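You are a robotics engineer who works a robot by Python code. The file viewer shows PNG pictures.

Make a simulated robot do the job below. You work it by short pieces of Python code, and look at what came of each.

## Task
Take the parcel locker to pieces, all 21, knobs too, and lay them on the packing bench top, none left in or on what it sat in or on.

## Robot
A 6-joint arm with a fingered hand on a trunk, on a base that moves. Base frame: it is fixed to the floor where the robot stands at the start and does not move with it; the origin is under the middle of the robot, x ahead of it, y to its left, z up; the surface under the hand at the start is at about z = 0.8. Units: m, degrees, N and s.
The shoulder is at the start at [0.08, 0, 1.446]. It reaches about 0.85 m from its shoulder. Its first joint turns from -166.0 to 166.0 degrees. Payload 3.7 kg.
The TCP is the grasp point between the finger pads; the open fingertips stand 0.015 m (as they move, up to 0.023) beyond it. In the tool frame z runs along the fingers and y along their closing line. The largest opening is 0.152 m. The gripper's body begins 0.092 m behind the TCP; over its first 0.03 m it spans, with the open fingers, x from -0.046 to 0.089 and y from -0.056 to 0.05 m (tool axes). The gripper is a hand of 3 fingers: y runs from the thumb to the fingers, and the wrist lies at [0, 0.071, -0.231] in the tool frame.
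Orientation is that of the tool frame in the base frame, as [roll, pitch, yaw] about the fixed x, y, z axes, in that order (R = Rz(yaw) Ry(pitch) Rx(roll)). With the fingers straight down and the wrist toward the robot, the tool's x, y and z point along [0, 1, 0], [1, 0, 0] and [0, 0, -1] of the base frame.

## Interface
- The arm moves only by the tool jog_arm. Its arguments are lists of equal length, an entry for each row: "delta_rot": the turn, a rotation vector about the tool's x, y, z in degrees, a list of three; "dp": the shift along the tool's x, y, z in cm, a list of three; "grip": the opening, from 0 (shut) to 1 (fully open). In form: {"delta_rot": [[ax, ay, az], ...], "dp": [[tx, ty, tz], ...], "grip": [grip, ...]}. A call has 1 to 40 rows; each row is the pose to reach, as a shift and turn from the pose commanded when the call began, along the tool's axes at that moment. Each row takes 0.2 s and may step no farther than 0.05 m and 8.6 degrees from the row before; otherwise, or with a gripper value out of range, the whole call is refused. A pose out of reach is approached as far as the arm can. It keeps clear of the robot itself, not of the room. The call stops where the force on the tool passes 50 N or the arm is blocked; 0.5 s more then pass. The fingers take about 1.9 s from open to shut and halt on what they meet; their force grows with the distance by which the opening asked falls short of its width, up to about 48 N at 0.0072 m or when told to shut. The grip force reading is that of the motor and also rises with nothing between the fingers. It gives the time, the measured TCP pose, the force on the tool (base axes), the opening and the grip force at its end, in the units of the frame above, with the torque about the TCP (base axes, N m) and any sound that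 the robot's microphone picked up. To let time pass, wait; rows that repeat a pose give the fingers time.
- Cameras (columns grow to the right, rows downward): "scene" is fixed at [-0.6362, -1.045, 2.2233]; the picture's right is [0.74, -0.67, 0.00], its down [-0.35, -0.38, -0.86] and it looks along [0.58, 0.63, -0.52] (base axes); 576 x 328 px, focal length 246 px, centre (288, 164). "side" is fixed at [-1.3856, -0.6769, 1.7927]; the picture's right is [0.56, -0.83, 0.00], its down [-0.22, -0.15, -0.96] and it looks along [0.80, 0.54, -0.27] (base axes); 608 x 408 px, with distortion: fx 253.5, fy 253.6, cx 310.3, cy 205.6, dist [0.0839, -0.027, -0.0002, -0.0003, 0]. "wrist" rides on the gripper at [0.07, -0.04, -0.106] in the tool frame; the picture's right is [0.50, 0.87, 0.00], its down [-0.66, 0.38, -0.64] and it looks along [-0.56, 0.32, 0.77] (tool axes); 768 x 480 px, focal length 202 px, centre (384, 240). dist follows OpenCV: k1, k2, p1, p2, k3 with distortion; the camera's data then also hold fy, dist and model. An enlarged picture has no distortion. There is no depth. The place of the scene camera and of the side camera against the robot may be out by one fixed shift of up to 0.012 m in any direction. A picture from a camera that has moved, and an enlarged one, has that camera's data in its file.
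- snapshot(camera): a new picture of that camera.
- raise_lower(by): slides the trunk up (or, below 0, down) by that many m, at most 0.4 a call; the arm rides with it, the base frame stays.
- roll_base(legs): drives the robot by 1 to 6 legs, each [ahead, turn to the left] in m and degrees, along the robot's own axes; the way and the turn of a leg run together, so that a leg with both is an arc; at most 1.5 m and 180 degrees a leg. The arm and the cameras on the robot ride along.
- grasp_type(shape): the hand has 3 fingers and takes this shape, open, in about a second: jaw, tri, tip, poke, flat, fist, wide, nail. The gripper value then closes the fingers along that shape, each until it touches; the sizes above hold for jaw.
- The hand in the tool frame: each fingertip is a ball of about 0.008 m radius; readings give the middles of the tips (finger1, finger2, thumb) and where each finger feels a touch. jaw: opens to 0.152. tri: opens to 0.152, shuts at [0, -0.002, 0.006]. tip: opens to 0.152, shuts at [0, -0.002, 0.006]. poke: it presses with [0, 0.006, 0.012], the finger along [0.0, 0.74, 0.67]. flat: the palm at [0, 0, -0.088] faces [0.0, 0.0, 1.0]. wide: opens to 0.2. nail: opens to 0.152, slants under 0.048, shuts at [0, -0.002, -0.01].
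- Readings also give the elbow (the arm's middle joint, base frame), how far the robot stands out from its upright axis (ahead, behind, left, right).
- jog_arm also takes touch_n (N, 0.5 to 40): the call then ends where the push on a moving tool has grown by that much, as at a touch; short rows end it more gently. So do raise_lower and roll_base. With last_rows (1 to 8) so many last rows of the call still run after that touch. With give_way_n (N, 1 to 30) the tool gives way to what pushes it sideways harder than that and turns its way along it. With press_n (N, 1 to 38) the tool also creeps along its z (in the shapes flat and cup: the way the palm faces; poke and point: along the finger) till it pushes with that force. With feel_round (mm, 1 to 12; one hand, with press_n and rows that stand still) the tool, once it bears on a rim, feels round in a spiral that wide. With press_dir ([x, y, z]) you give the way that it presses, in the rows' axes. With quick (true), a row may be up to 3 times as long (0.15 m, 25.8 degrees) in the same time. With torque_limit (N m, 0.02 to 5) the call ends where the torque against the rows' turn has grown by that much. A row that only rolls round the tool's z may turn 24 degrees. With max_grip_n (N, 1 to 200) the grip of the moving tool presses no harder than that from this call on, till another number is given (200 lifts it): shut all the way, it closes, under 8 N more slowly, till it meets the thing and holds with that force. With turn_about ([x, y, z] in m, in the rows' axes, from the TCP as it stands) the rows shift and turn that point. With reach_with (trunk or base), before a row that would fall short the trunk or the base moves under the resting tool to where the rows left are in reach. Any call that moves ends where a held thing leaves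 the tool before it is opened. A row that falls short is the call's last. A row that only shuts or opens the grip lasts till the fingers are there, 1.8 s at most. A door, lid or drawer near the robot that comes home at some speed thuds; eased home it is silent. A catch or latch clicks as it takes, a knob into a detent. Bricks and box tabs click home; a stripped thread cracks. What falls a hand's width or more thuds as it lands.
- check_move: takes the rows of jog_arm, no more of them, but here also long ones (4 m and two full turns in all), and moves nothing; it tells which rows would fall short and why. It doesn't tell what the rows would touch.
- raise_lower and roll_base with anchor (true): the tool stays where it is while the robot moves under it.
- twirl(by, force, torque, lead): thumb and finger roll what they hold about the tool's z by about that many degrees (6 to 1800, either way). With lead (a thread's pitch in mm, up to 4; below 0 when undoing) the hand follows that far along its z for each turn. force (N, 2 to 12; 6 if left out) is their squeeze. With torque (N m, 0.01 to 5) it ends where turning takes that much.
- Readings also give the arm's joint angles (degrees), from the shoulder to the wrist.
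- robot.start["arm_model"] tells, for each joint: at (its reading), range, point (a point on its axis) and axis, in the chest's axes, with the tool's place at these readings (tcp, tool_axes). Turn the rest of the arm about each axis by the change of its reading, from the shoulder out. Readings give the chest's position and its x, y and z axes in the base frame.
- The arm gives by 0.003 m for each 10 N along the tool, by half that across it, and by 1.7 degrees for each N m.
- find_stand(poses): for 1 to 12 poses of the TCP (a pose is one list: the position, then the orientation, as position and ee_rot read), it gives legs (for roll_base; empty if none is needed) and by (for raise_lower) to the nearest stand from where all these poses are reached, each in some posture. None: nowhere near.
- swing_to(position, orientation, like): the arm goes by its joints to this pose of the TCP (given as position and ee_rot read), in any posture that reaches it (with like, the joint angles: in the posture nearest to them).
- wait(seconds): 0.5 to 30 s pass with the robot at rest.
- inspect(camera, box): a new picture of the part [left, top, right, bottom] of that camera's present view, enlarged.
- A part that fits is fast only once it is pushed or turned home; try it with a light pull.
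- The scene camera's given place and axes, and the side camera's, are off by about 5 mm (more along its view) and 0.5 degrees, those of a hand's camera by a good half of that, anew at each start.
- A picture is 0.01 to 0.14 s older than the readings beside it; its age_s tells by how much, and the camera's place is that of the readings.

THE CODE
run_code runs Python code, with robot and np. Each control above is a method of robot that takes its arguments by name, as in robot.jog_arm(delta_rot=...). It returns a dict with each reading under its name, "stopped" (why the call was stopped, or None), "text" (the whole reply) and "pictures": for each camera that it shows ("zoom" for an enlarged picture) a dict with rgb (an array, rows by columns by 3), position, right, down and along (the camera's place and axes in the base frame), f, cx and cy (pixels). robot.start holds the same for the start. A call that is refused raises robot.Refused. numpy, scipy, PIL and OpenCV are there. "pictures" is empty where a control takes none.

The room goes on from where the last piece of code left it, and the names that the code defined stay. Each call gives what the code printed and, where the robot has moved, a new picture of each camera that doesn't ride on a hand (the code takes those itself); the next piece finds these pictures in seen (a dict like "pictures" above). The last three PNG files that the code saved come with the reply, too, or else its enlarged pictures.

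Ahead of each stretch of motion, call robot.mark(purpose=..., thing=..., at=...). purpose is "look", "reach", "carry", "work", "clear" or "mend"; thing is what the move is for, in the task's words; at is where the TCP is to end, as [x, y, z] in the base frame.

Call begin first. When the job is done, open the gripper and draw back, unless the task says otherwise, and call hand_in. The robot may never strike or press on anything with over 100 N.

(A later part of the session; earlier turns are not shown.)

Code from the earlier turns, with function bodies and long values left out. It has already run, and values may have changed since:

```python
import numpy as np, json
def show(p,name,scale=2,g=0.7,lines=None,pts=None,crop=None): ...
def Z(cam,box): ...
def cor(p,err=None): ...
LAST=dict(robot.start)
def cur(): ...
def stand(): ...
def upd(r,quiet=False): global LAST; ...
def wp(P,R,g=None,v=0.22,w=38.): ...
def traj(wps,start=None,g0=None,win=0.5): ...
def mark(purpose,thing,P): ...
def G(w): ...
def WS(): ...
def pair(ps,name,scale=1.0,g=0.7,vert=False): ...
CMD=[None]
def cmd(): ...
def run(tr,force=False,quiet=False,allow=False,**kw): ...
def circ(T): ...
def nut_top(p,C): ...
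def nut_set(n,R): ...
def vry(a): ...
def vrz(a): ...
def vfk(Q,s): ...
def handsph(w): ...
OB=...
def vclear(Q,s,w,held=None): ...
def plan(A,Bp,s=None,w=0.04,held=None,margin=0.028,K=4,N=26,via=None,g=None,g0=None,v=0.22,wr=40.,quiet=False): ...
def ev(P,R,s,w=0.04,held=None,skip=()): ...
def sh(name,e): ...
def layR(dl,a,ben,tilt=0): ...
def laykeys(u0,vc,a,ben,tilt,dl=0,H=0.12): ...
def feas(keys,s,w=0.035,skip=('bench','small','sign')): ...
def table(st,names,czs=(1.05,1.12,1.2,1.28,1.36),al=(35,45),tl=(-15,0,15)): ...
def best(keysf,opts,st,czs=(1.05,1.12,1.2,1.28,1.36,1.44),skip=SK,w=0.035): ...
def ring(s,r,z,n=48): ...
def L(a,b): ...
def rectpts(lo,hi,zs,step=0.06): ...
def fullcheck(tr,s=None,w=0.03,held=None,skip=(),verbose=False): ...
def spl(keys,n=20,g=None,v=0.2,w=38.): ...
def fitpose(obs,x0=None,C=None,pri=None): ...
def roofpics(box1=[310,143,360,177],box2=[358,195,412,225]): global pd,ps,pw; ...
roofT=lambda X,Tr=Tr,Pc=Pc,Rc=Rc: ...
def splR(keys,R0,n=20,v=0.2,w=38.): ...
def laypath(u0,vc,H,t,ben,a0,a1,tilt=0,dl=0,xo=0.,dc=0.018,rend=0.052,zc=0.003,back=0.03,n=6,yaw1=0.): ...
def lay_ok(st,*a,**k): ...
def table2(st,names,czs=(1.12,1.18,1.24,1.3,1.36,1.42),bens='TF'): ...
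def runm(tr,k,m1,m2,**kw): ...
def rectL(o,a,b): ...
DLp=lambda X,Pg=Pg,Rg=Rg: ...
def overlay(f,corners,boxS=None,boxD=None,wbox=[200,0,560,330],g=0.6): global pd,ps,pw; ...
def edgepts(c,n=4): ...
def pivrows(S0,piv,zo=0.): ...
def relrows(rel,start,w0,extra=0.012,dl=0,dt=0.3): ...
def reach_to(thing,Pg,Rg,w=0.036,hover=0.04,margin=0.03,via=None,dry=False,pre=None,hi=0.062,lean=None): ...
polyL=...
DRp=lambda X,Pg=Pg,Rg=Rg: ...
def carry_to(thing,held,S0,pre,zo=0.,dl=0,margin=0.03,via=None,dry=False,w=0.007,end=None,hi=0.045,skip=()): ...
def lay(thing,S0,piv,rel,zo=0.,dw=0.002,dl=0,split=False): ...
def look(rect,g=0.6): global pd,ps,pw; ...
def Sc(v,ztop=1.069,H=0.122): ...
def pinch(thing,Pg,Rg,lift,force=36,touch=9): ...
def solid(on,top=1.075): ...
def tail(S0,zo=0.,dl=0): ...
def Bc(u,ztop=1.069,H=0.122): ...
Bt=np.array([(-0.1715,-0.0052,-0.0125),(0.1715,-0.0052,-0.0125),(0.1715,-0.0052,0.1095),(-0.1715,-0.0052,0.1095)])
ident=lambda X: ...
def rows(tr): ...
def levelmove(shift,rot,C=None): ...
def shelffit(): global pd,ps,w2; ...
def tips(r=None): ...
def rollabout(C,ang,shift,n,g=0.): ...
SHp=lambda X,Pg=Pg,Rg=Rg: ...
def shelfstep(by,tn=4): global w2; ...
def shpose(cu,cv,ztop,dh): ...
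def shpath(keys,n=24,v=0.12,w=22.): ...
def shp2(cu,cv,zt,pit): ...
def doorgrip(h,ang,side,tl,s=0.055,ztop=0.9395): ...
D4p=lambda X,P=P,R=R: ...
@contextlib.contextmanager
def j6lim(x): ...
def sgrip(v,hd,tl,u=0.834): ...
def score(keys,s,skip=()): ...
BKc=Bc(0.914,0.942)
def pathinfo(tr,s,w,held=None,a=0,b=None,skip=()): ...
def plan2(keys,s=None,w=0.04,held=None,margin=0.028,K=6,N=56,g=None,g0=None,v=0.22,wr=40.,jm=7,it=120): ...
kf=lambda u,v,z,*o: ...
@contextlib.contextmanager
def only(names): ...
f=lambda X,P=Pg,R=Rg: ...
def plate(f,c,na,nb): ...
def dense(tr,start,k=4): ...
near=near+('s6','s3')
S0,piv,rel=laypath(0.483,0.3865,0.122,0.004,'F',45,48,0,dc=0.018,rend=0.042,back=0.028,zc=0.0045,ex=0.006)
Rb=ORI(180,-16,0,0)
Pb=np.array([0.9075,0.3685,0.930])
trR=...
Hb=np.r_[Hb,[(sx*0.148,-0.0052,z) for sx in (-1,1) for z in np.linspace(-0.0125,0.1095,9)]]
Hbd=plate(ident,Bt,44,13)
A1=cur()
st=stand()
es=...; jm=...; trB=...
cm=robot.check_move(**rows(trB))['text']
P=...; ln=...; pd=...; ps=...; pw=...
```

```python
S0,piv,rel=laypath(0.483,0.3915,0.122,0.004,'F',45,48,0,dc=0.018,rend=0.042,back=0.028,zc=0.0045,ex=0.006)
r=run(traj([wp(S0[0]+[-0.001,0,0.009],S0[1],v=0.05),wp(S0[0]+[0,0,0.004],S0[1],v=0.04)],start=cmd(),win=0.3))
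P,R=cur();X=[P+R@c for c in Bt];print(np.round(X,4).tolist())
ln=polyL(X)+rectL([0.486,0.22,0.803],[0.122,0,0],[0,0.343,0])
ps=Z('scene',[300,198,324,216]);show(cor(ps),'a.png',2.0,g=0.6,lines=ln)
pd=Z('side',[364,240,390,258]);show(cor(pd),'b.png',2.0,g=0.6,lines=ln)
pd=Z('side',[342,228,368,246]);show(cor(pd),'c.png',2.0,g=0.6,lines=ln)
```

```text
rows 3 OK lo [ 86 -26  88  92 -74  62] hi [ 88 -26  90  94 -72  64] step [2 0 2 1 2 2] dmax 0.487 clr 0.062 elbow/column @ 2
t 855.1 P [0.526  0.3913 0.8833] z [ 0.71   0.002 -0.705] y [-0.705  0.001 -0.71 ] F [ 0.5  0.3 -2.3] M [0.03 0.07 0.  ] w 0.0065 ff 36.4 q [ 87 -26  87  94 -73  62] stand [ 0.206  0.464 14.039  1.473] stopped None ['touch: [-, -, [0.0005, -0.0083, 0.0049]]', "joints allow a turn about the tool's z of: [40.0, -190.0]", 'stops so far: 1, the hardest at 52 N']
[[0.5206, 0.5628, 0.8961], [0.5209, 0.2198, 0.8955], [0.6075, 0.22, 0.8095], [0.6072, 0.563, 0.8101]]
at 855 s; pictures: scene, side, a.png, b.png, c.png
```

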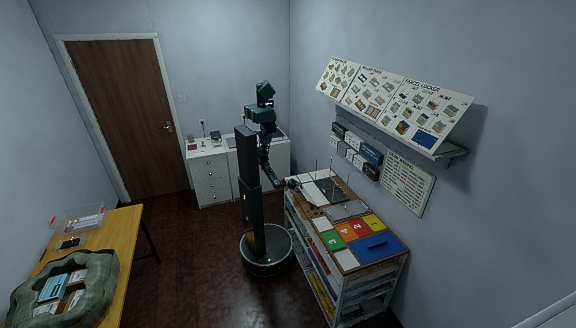

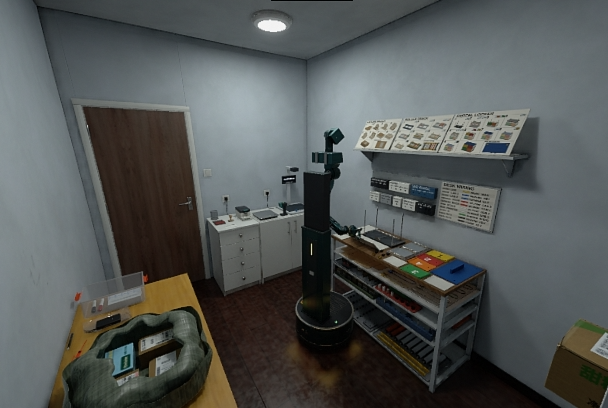

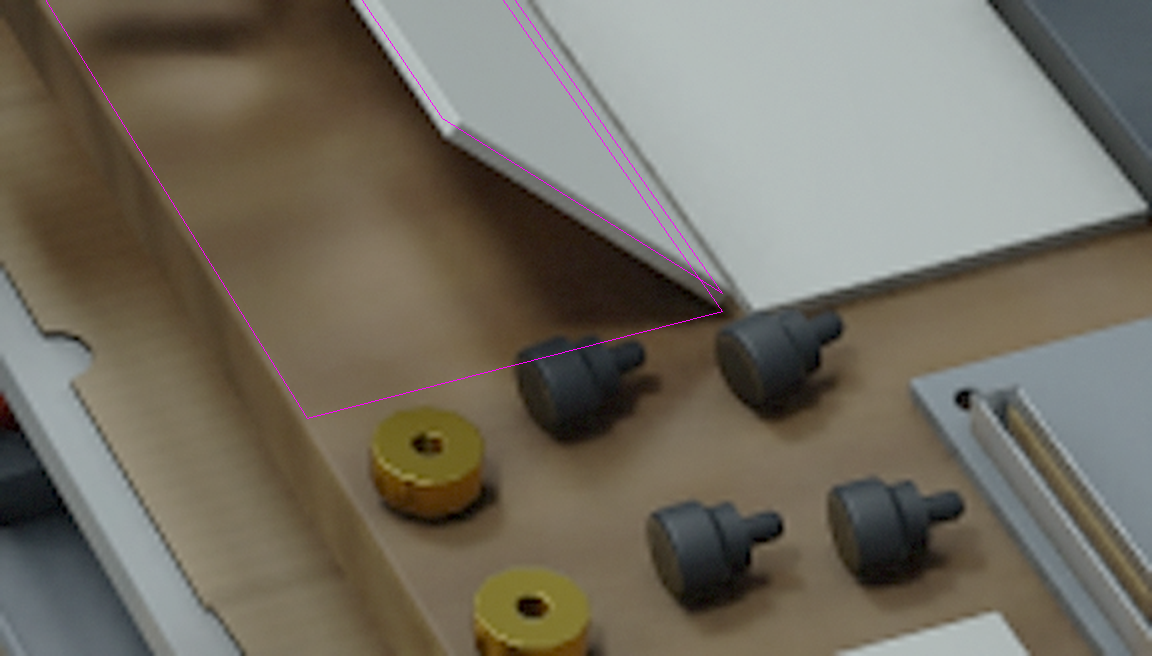

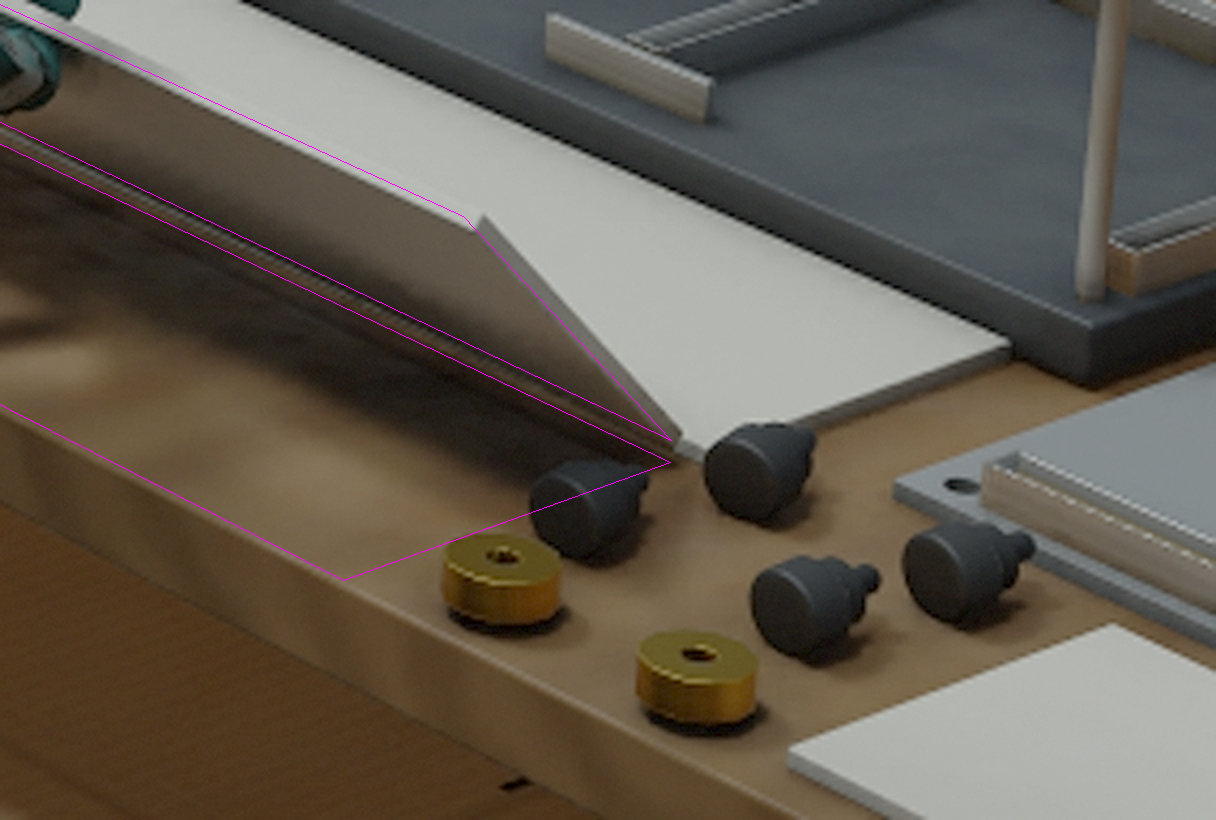

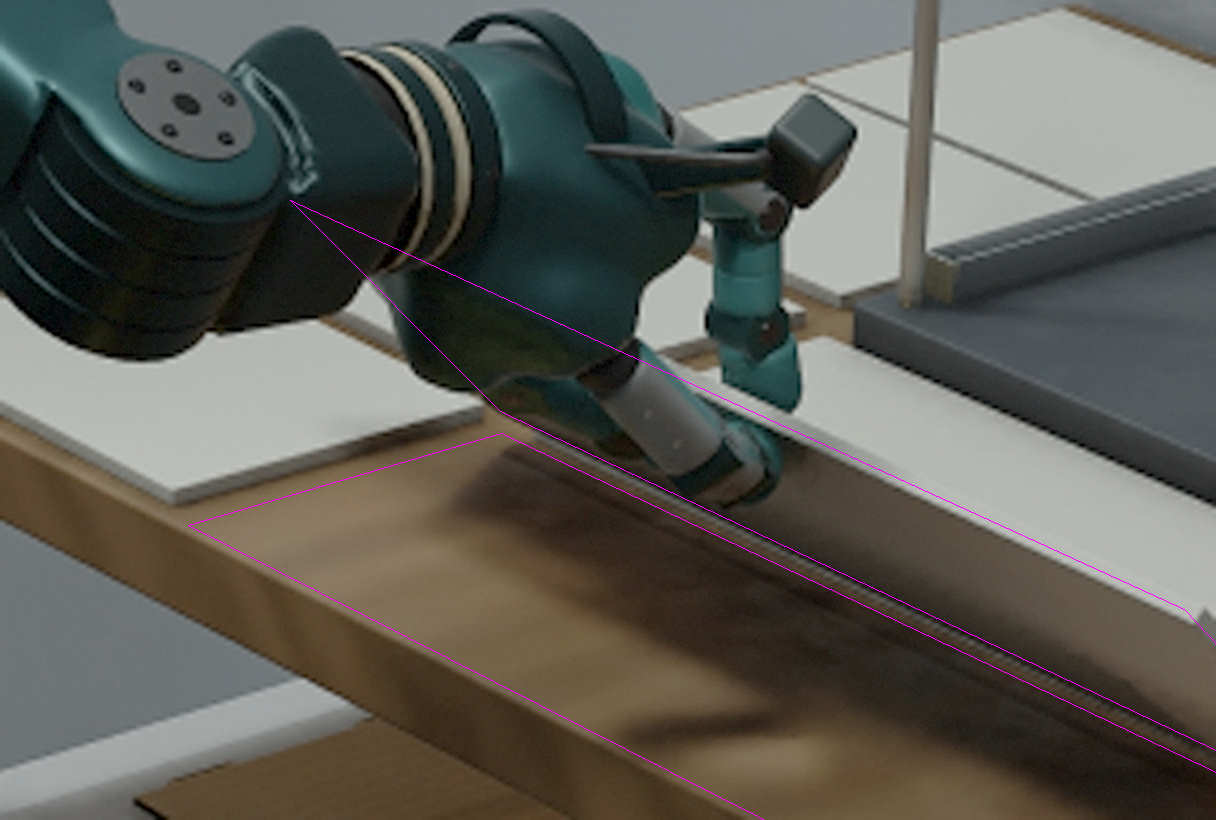

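```python
Pc,Rc=cmd()
r=run([(S0[0]+[-0.0005,0,0.0005],S0[1],0.)],quiet=True)
r=lay('lower back panel',S0,piv,rel,zo=0.,dw=0.)
look((0.486,0.608,0.22,0.563))
```

```text
rows 1 OK lo [ 86 -26  86  94 -72  61] hi [ 86 -26  86  94 -72  61] step [0 0 0 0 0 0] dmax 0.490 clr 0.062 elbow/column @ 0
rows 9 OK lo [ 88 -25  73  87 -81  52] hi [ 99 -21  85  93 -74  60] step [2 1 2 1 2 1] dmax 0.529 clr 0.066 elbow/column @ 0
t 857.9 P [0.4976 0.3907 0.8284] z [ 0.676 -0.003 -0.737] y [-0.737 -0.004 -0.676] F [-0.3  0.6 -1. ] M [-0.01 -0.01  0.02] w 0.0287 ff 0.2 q [100 -21  72  87 -82  52] stand [ 0.206  0.464 14.039  1.473] stopped None ['touch: [[0.0264, 0.0075, -0.002], [-0.0257, 0.0076, -0.0021], -]', "joints allow a turn about the tool's z of: [50.0, -200.0]", 'stops so far: 1, the hardest at 52 N']
: [[0.022, 0.0121, 0.0053], [-0.0212, 0.0116, 0.0054], [0.0005, -0.0202, 0.0061]]
touch: [[0.0264, 0.0075, -0.002], [-0.0257, 0.0076, -0.0021], -]

rows 9 OK lo [ 98 -22  73  79 -91  52] hi [111 -21  75  87 -80  53] step [2 0 0 1 2 0] dmax 0.529 clr 0.075 h1/bench @ 0
t 860.1 P [0.4796 0.3927 0.8351] z [ 0.669 -0.002 -0.743] y [-0.743 -0.001 -0.669] F [ 0.1 -0.9  0.3] M [ 0.01  0.02 -0.04] w 0.0671 ff 0.0 q [111 -22  75  79 -91  52] stand [ 0.206  0.464 14.039  1.473] stopped None ["joints allow a turn about the tool's z of: [60.0, -200.0]", 'stops so far: 1, the hardest at 52 N']
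at 860 s; pictures: scene, side, a.png, b.png, c.png
```

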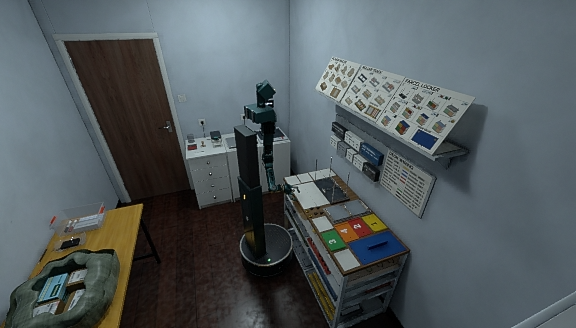

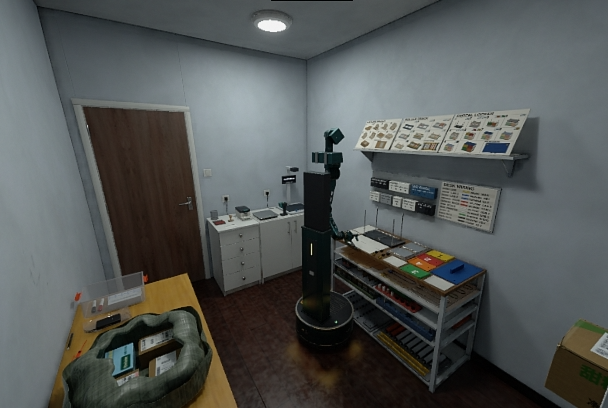

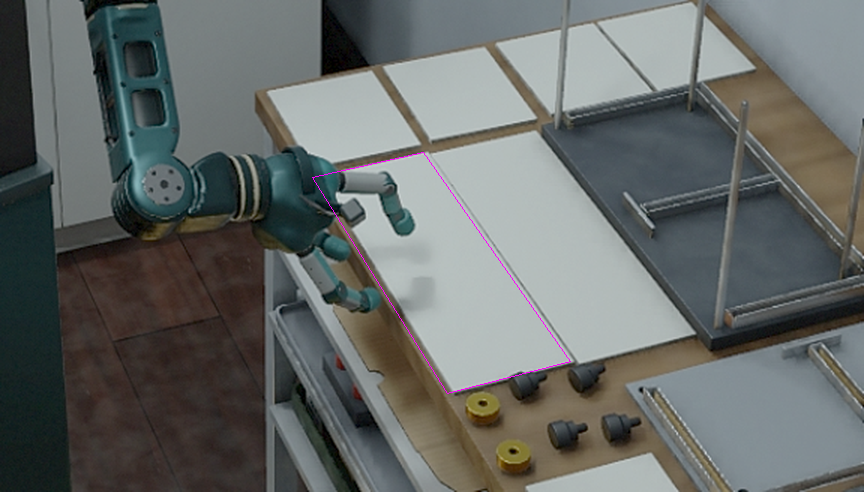

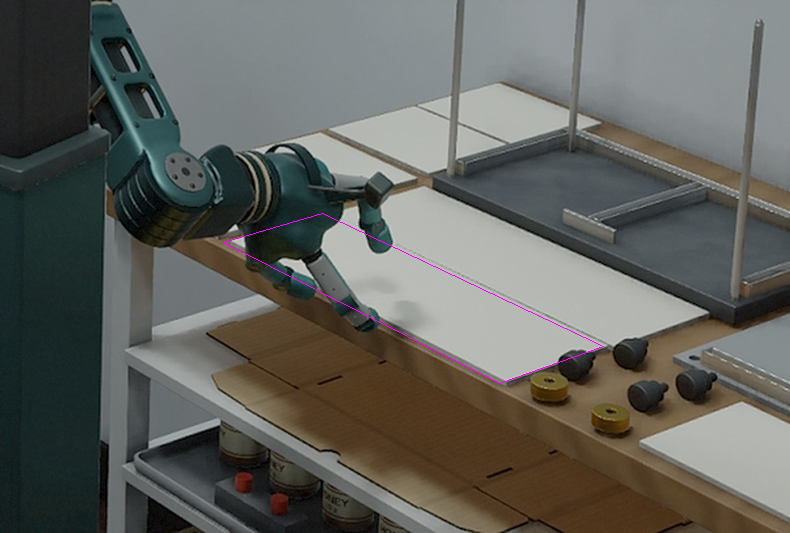

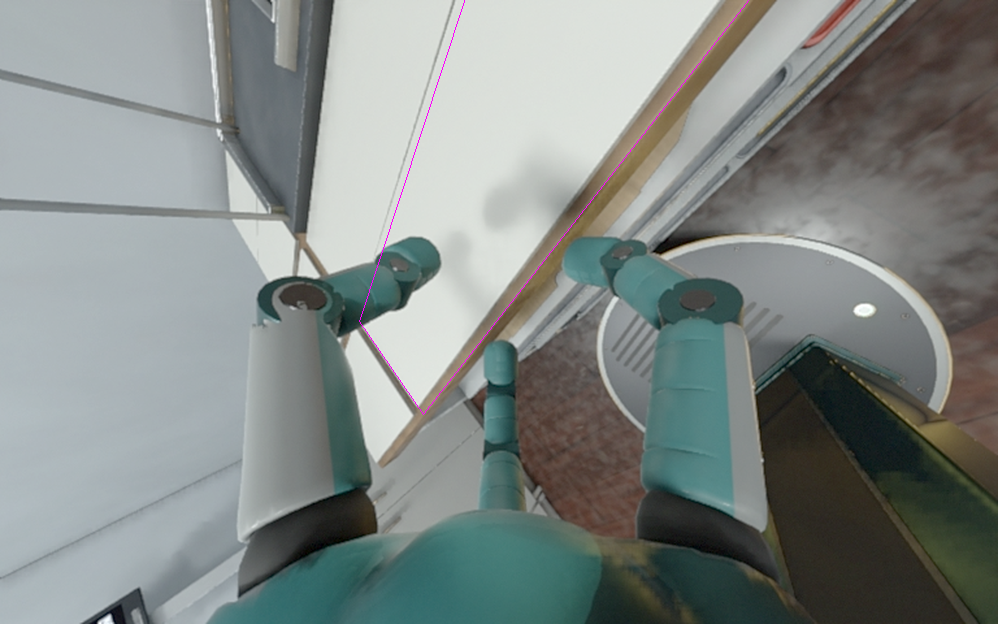

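```python
p1=Z('scene',[395,76,478,156]);show(p1,'a.png',2.2,g=0.8)
p2=Z('scene',[350,62,420,130]);show(p2,'b.png',2.4,g=0.8)
p3=Z('scene',[314,52,370,110]);show(p3,'c.png',2.6,g=0.8)
```

```text
at 860 s; pictures: a.png, b.png, c.png
```

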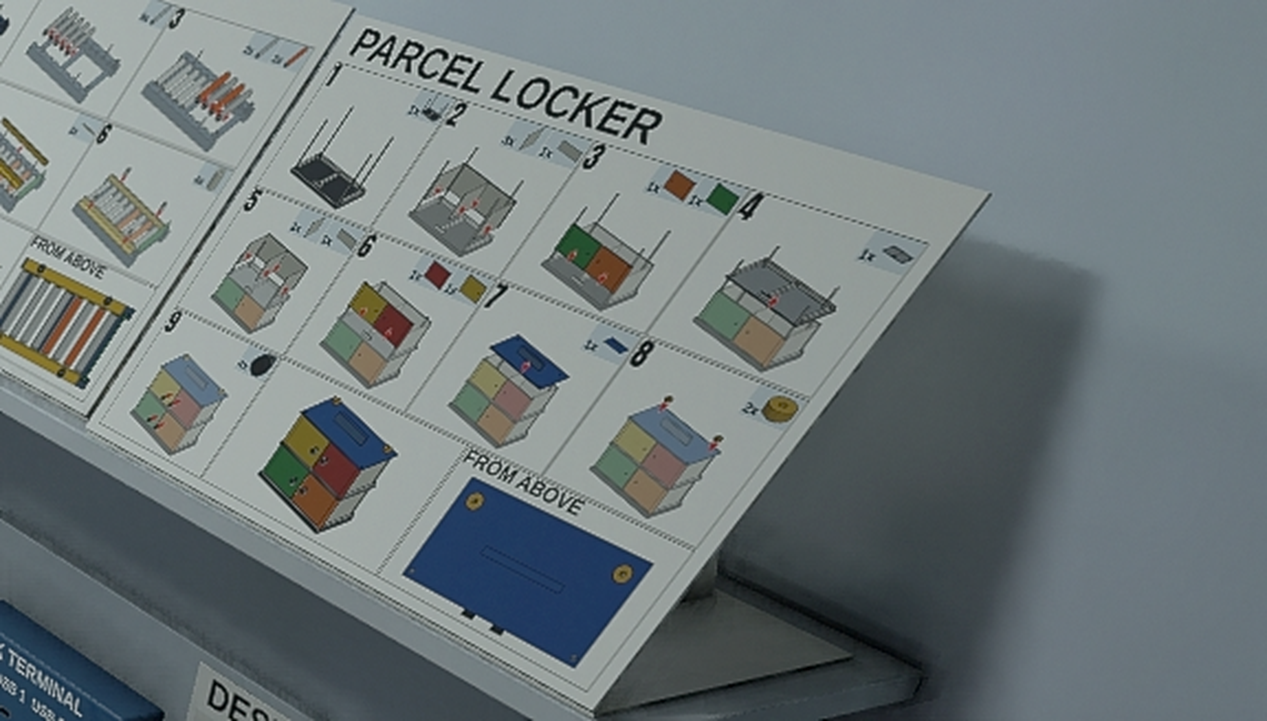

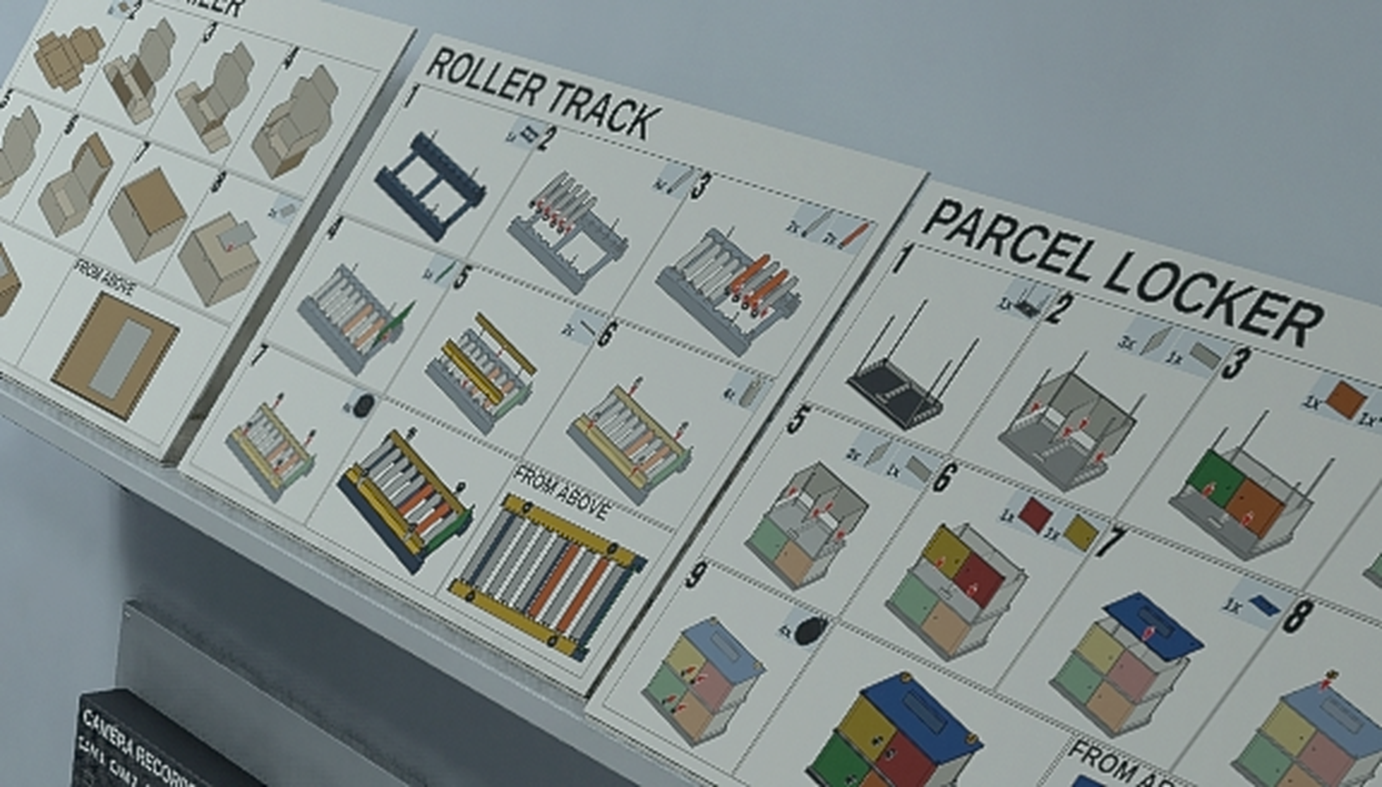

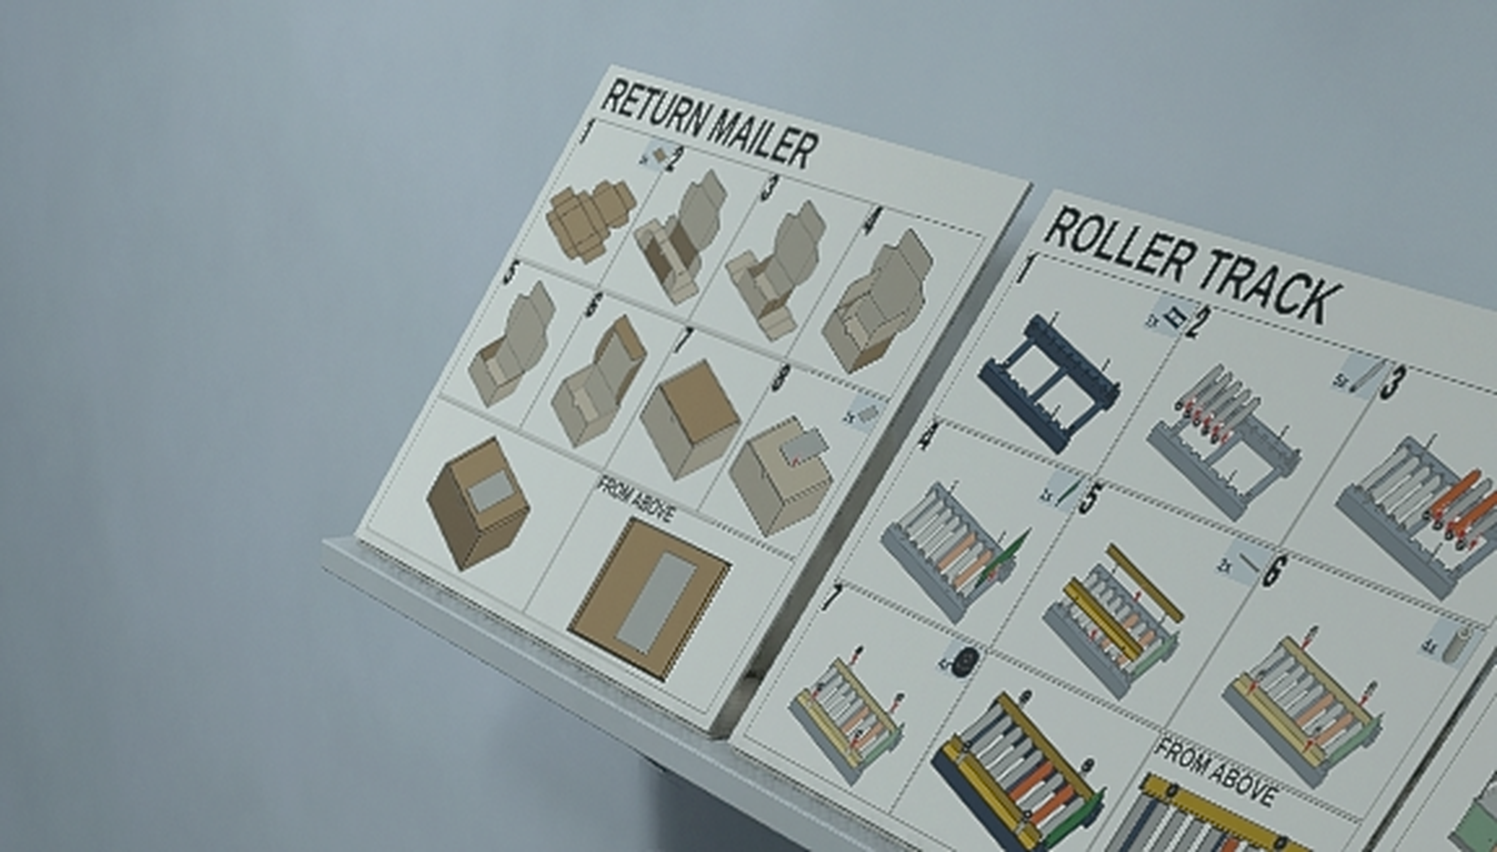

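```python
OB['b2']=([0.488,0.22,0.8],[0.612,0.563,0.808])
Pc,Rc=cmd();Pe=Pc+[-0.012,0,0.2]
tr=traj([wp(Pc+[-0.008,0,0.045],Rc,G(0.075),v=0.13),wp(Pe,Rc,1.0,v=0.16)],start=(Pc,Rc))
fullcheck(tr[2:],w=0.1);print(robot.check_move(**rows(tr))['text'][:60])
mark('clear','lower back panel',Pe);r=run(tr)
p1=Z('scene',[280,165,412,282]);show(p1,'a.png',2.6,g=0.65)
p2=Z('side',[326,200,492,296]);show(p2,'b.png',2.2,g=0.65)
pw=WS();show(pw,'c.png',1.5,g=0.65)
```

```text
n 8 dmax 0.484 jm 10 clr 0.045 ('b2', np.int64(9)) @ 0 own 0.121 step [1 2 8 1 2 6]
every row is in reach
fingertips at the last pose, as now be
rows 10 OK lo [ 111  -36   77   78 -105   53] hi [118 -23 130  83 -91  92] step [2 2 8 1 3 6] dmax 0.518 clr 0.096 h1/bench @ 0
t 862.5 P [0.4687 0.3904 1.0344] z [ 0.668 -0.002 -0.744] y [-0.744 -0.001 -0.668] F [ 0.1 -0.6  1. ] M [-0.03  0.03 -0.02] w 0.1387 ff 0.1 q [ 118  -35  130   83 -104   92] stand [ 0.206  0.464 14.039  1.473] stopped None ["joints allow a turn about the tool's z of: [60.0, -20.0]", 'stops so far: 1, the hardest at 52 N']
at 863 s; pictures: scene, side, a.png, b.png, c.png
```

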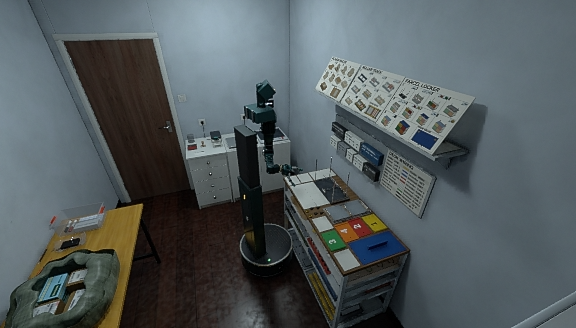

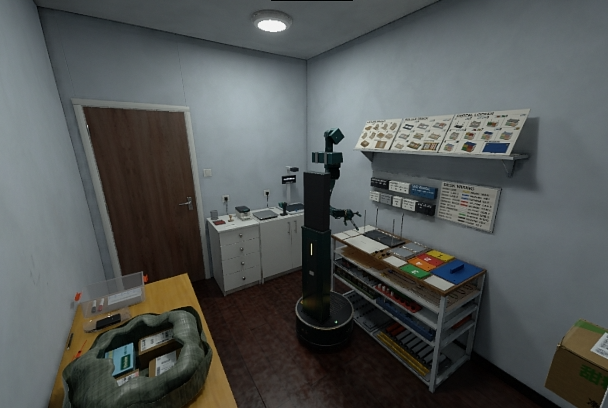

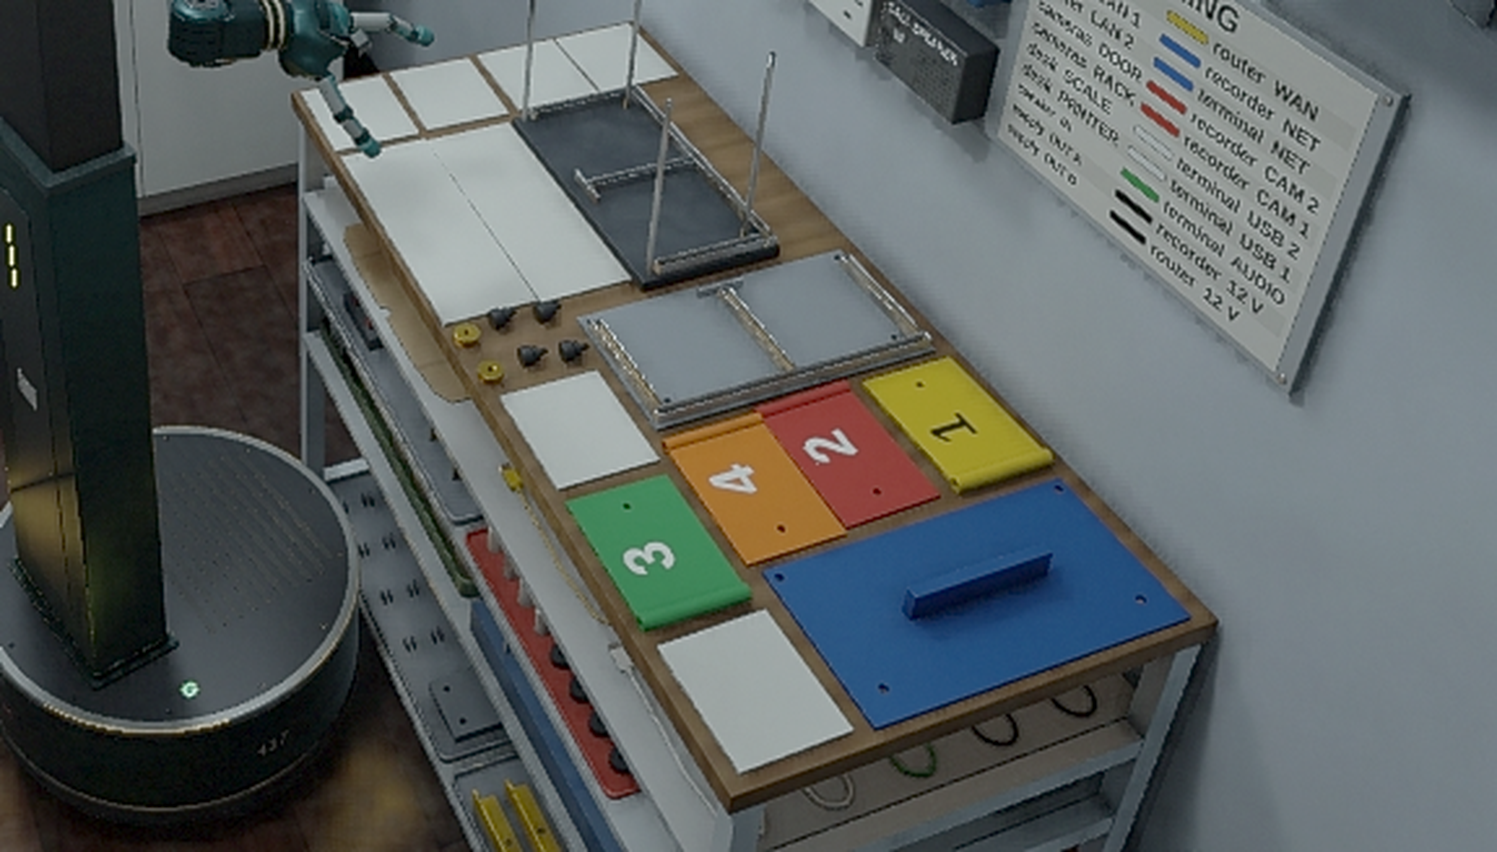

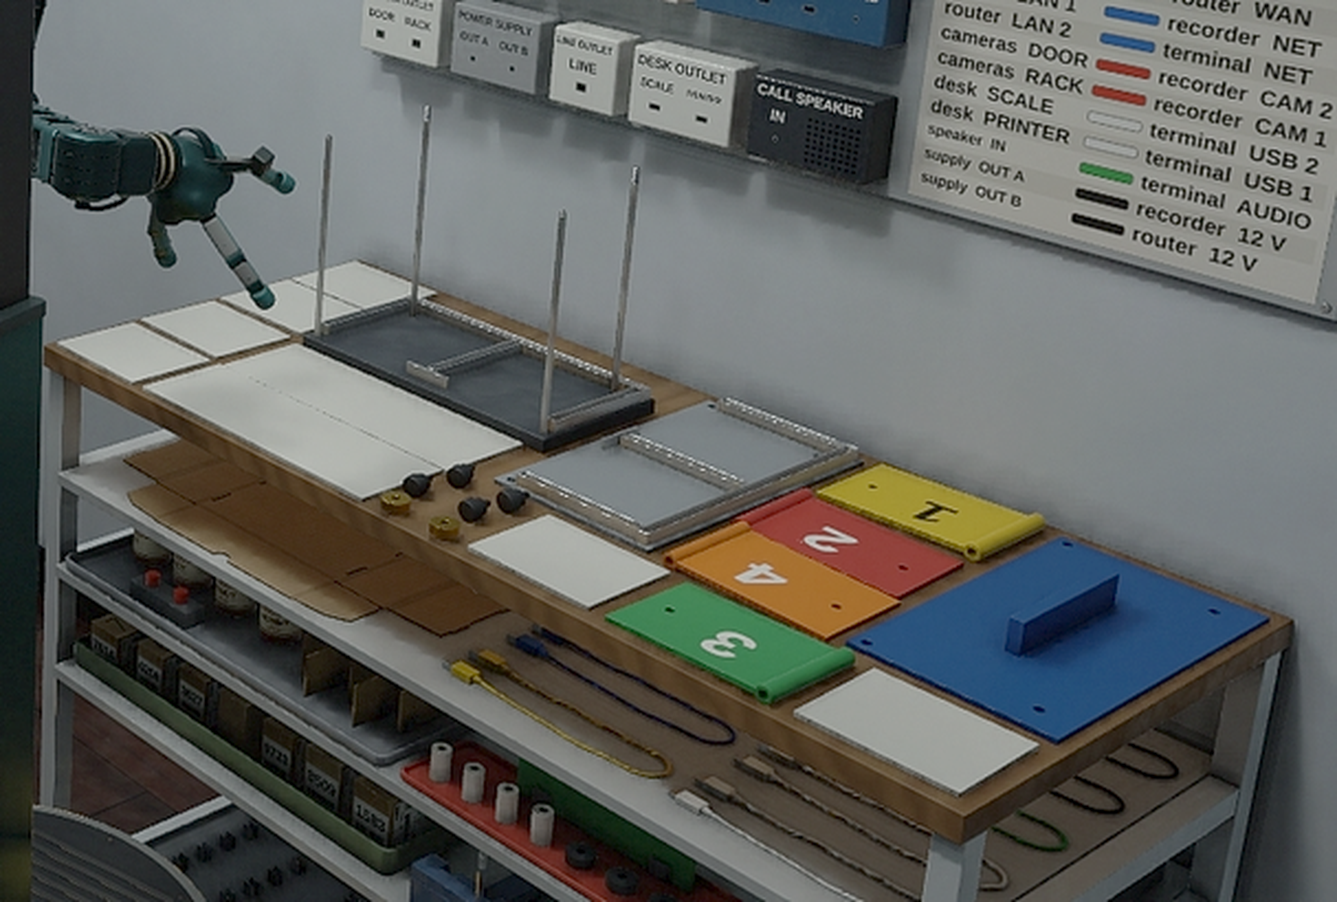

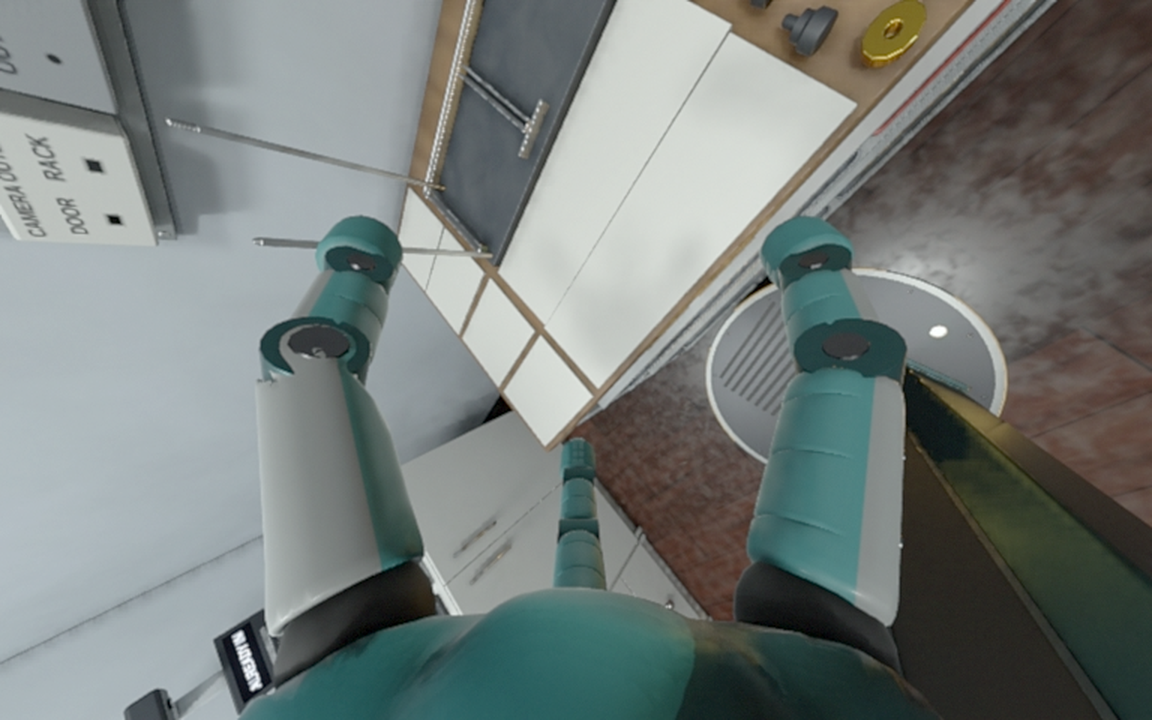

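```python
a=Z('wrist',[440,0,520,60]);b=Z('wrist',[320,160,400,240]);pair([a,b],'a.png',1.0,g=0.7)
c=Z('side',[372,243,396,257]);d=Z('side',[416,260,444,278]);pair([c,d],'b.png',1.2,g=0.6)
e=Z('scene',[340,220,364,244]);f_=Z('scene',[314,186,340,200]);pair([e,f_],'c.png',1.3,g=0.6)
```

```text
at 863 s; pictures: a.png, b.png, c.png
```

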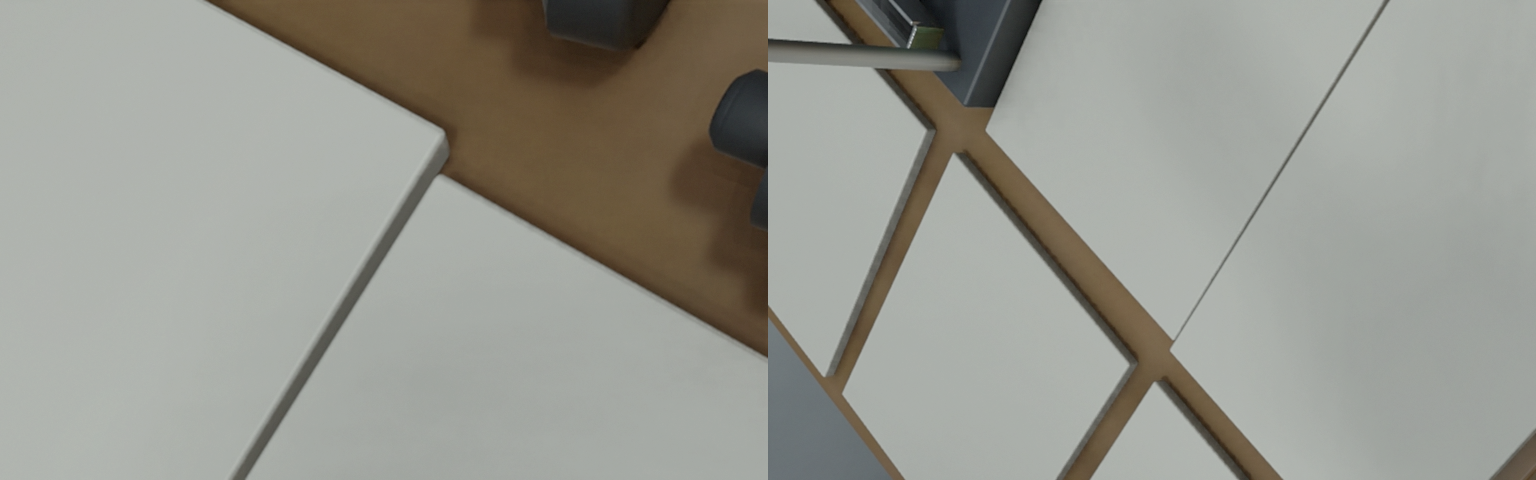

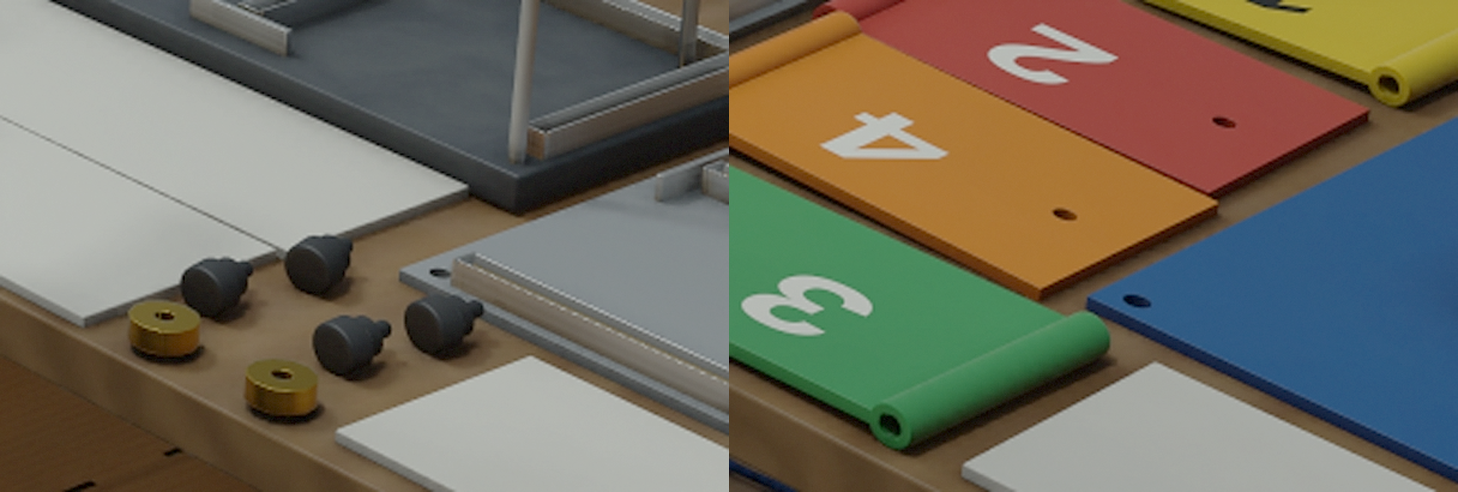

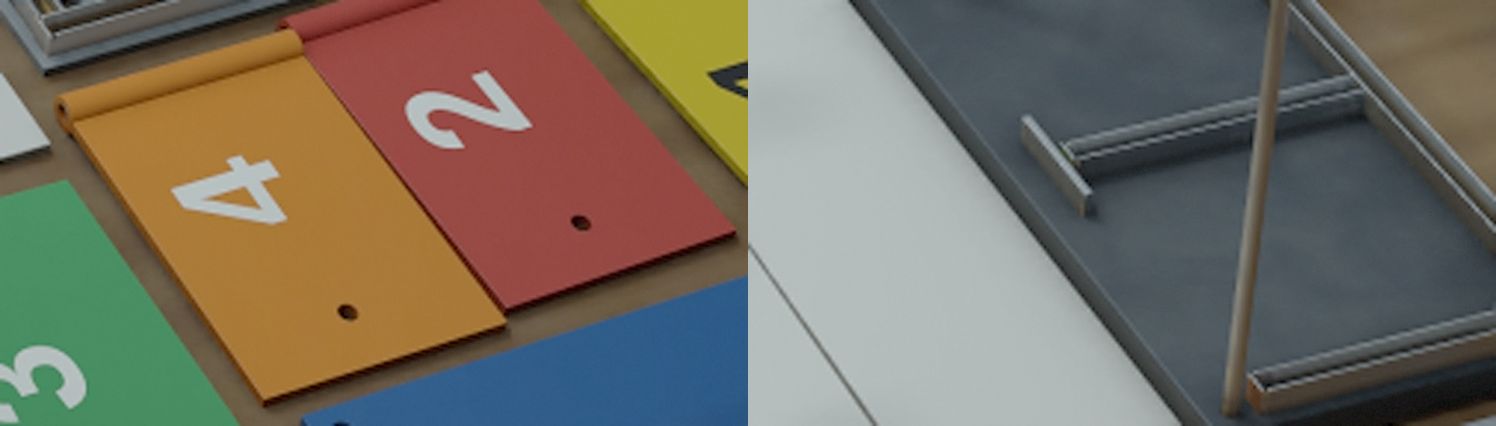

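Request:
hand_in()

```text
Handed in.
```

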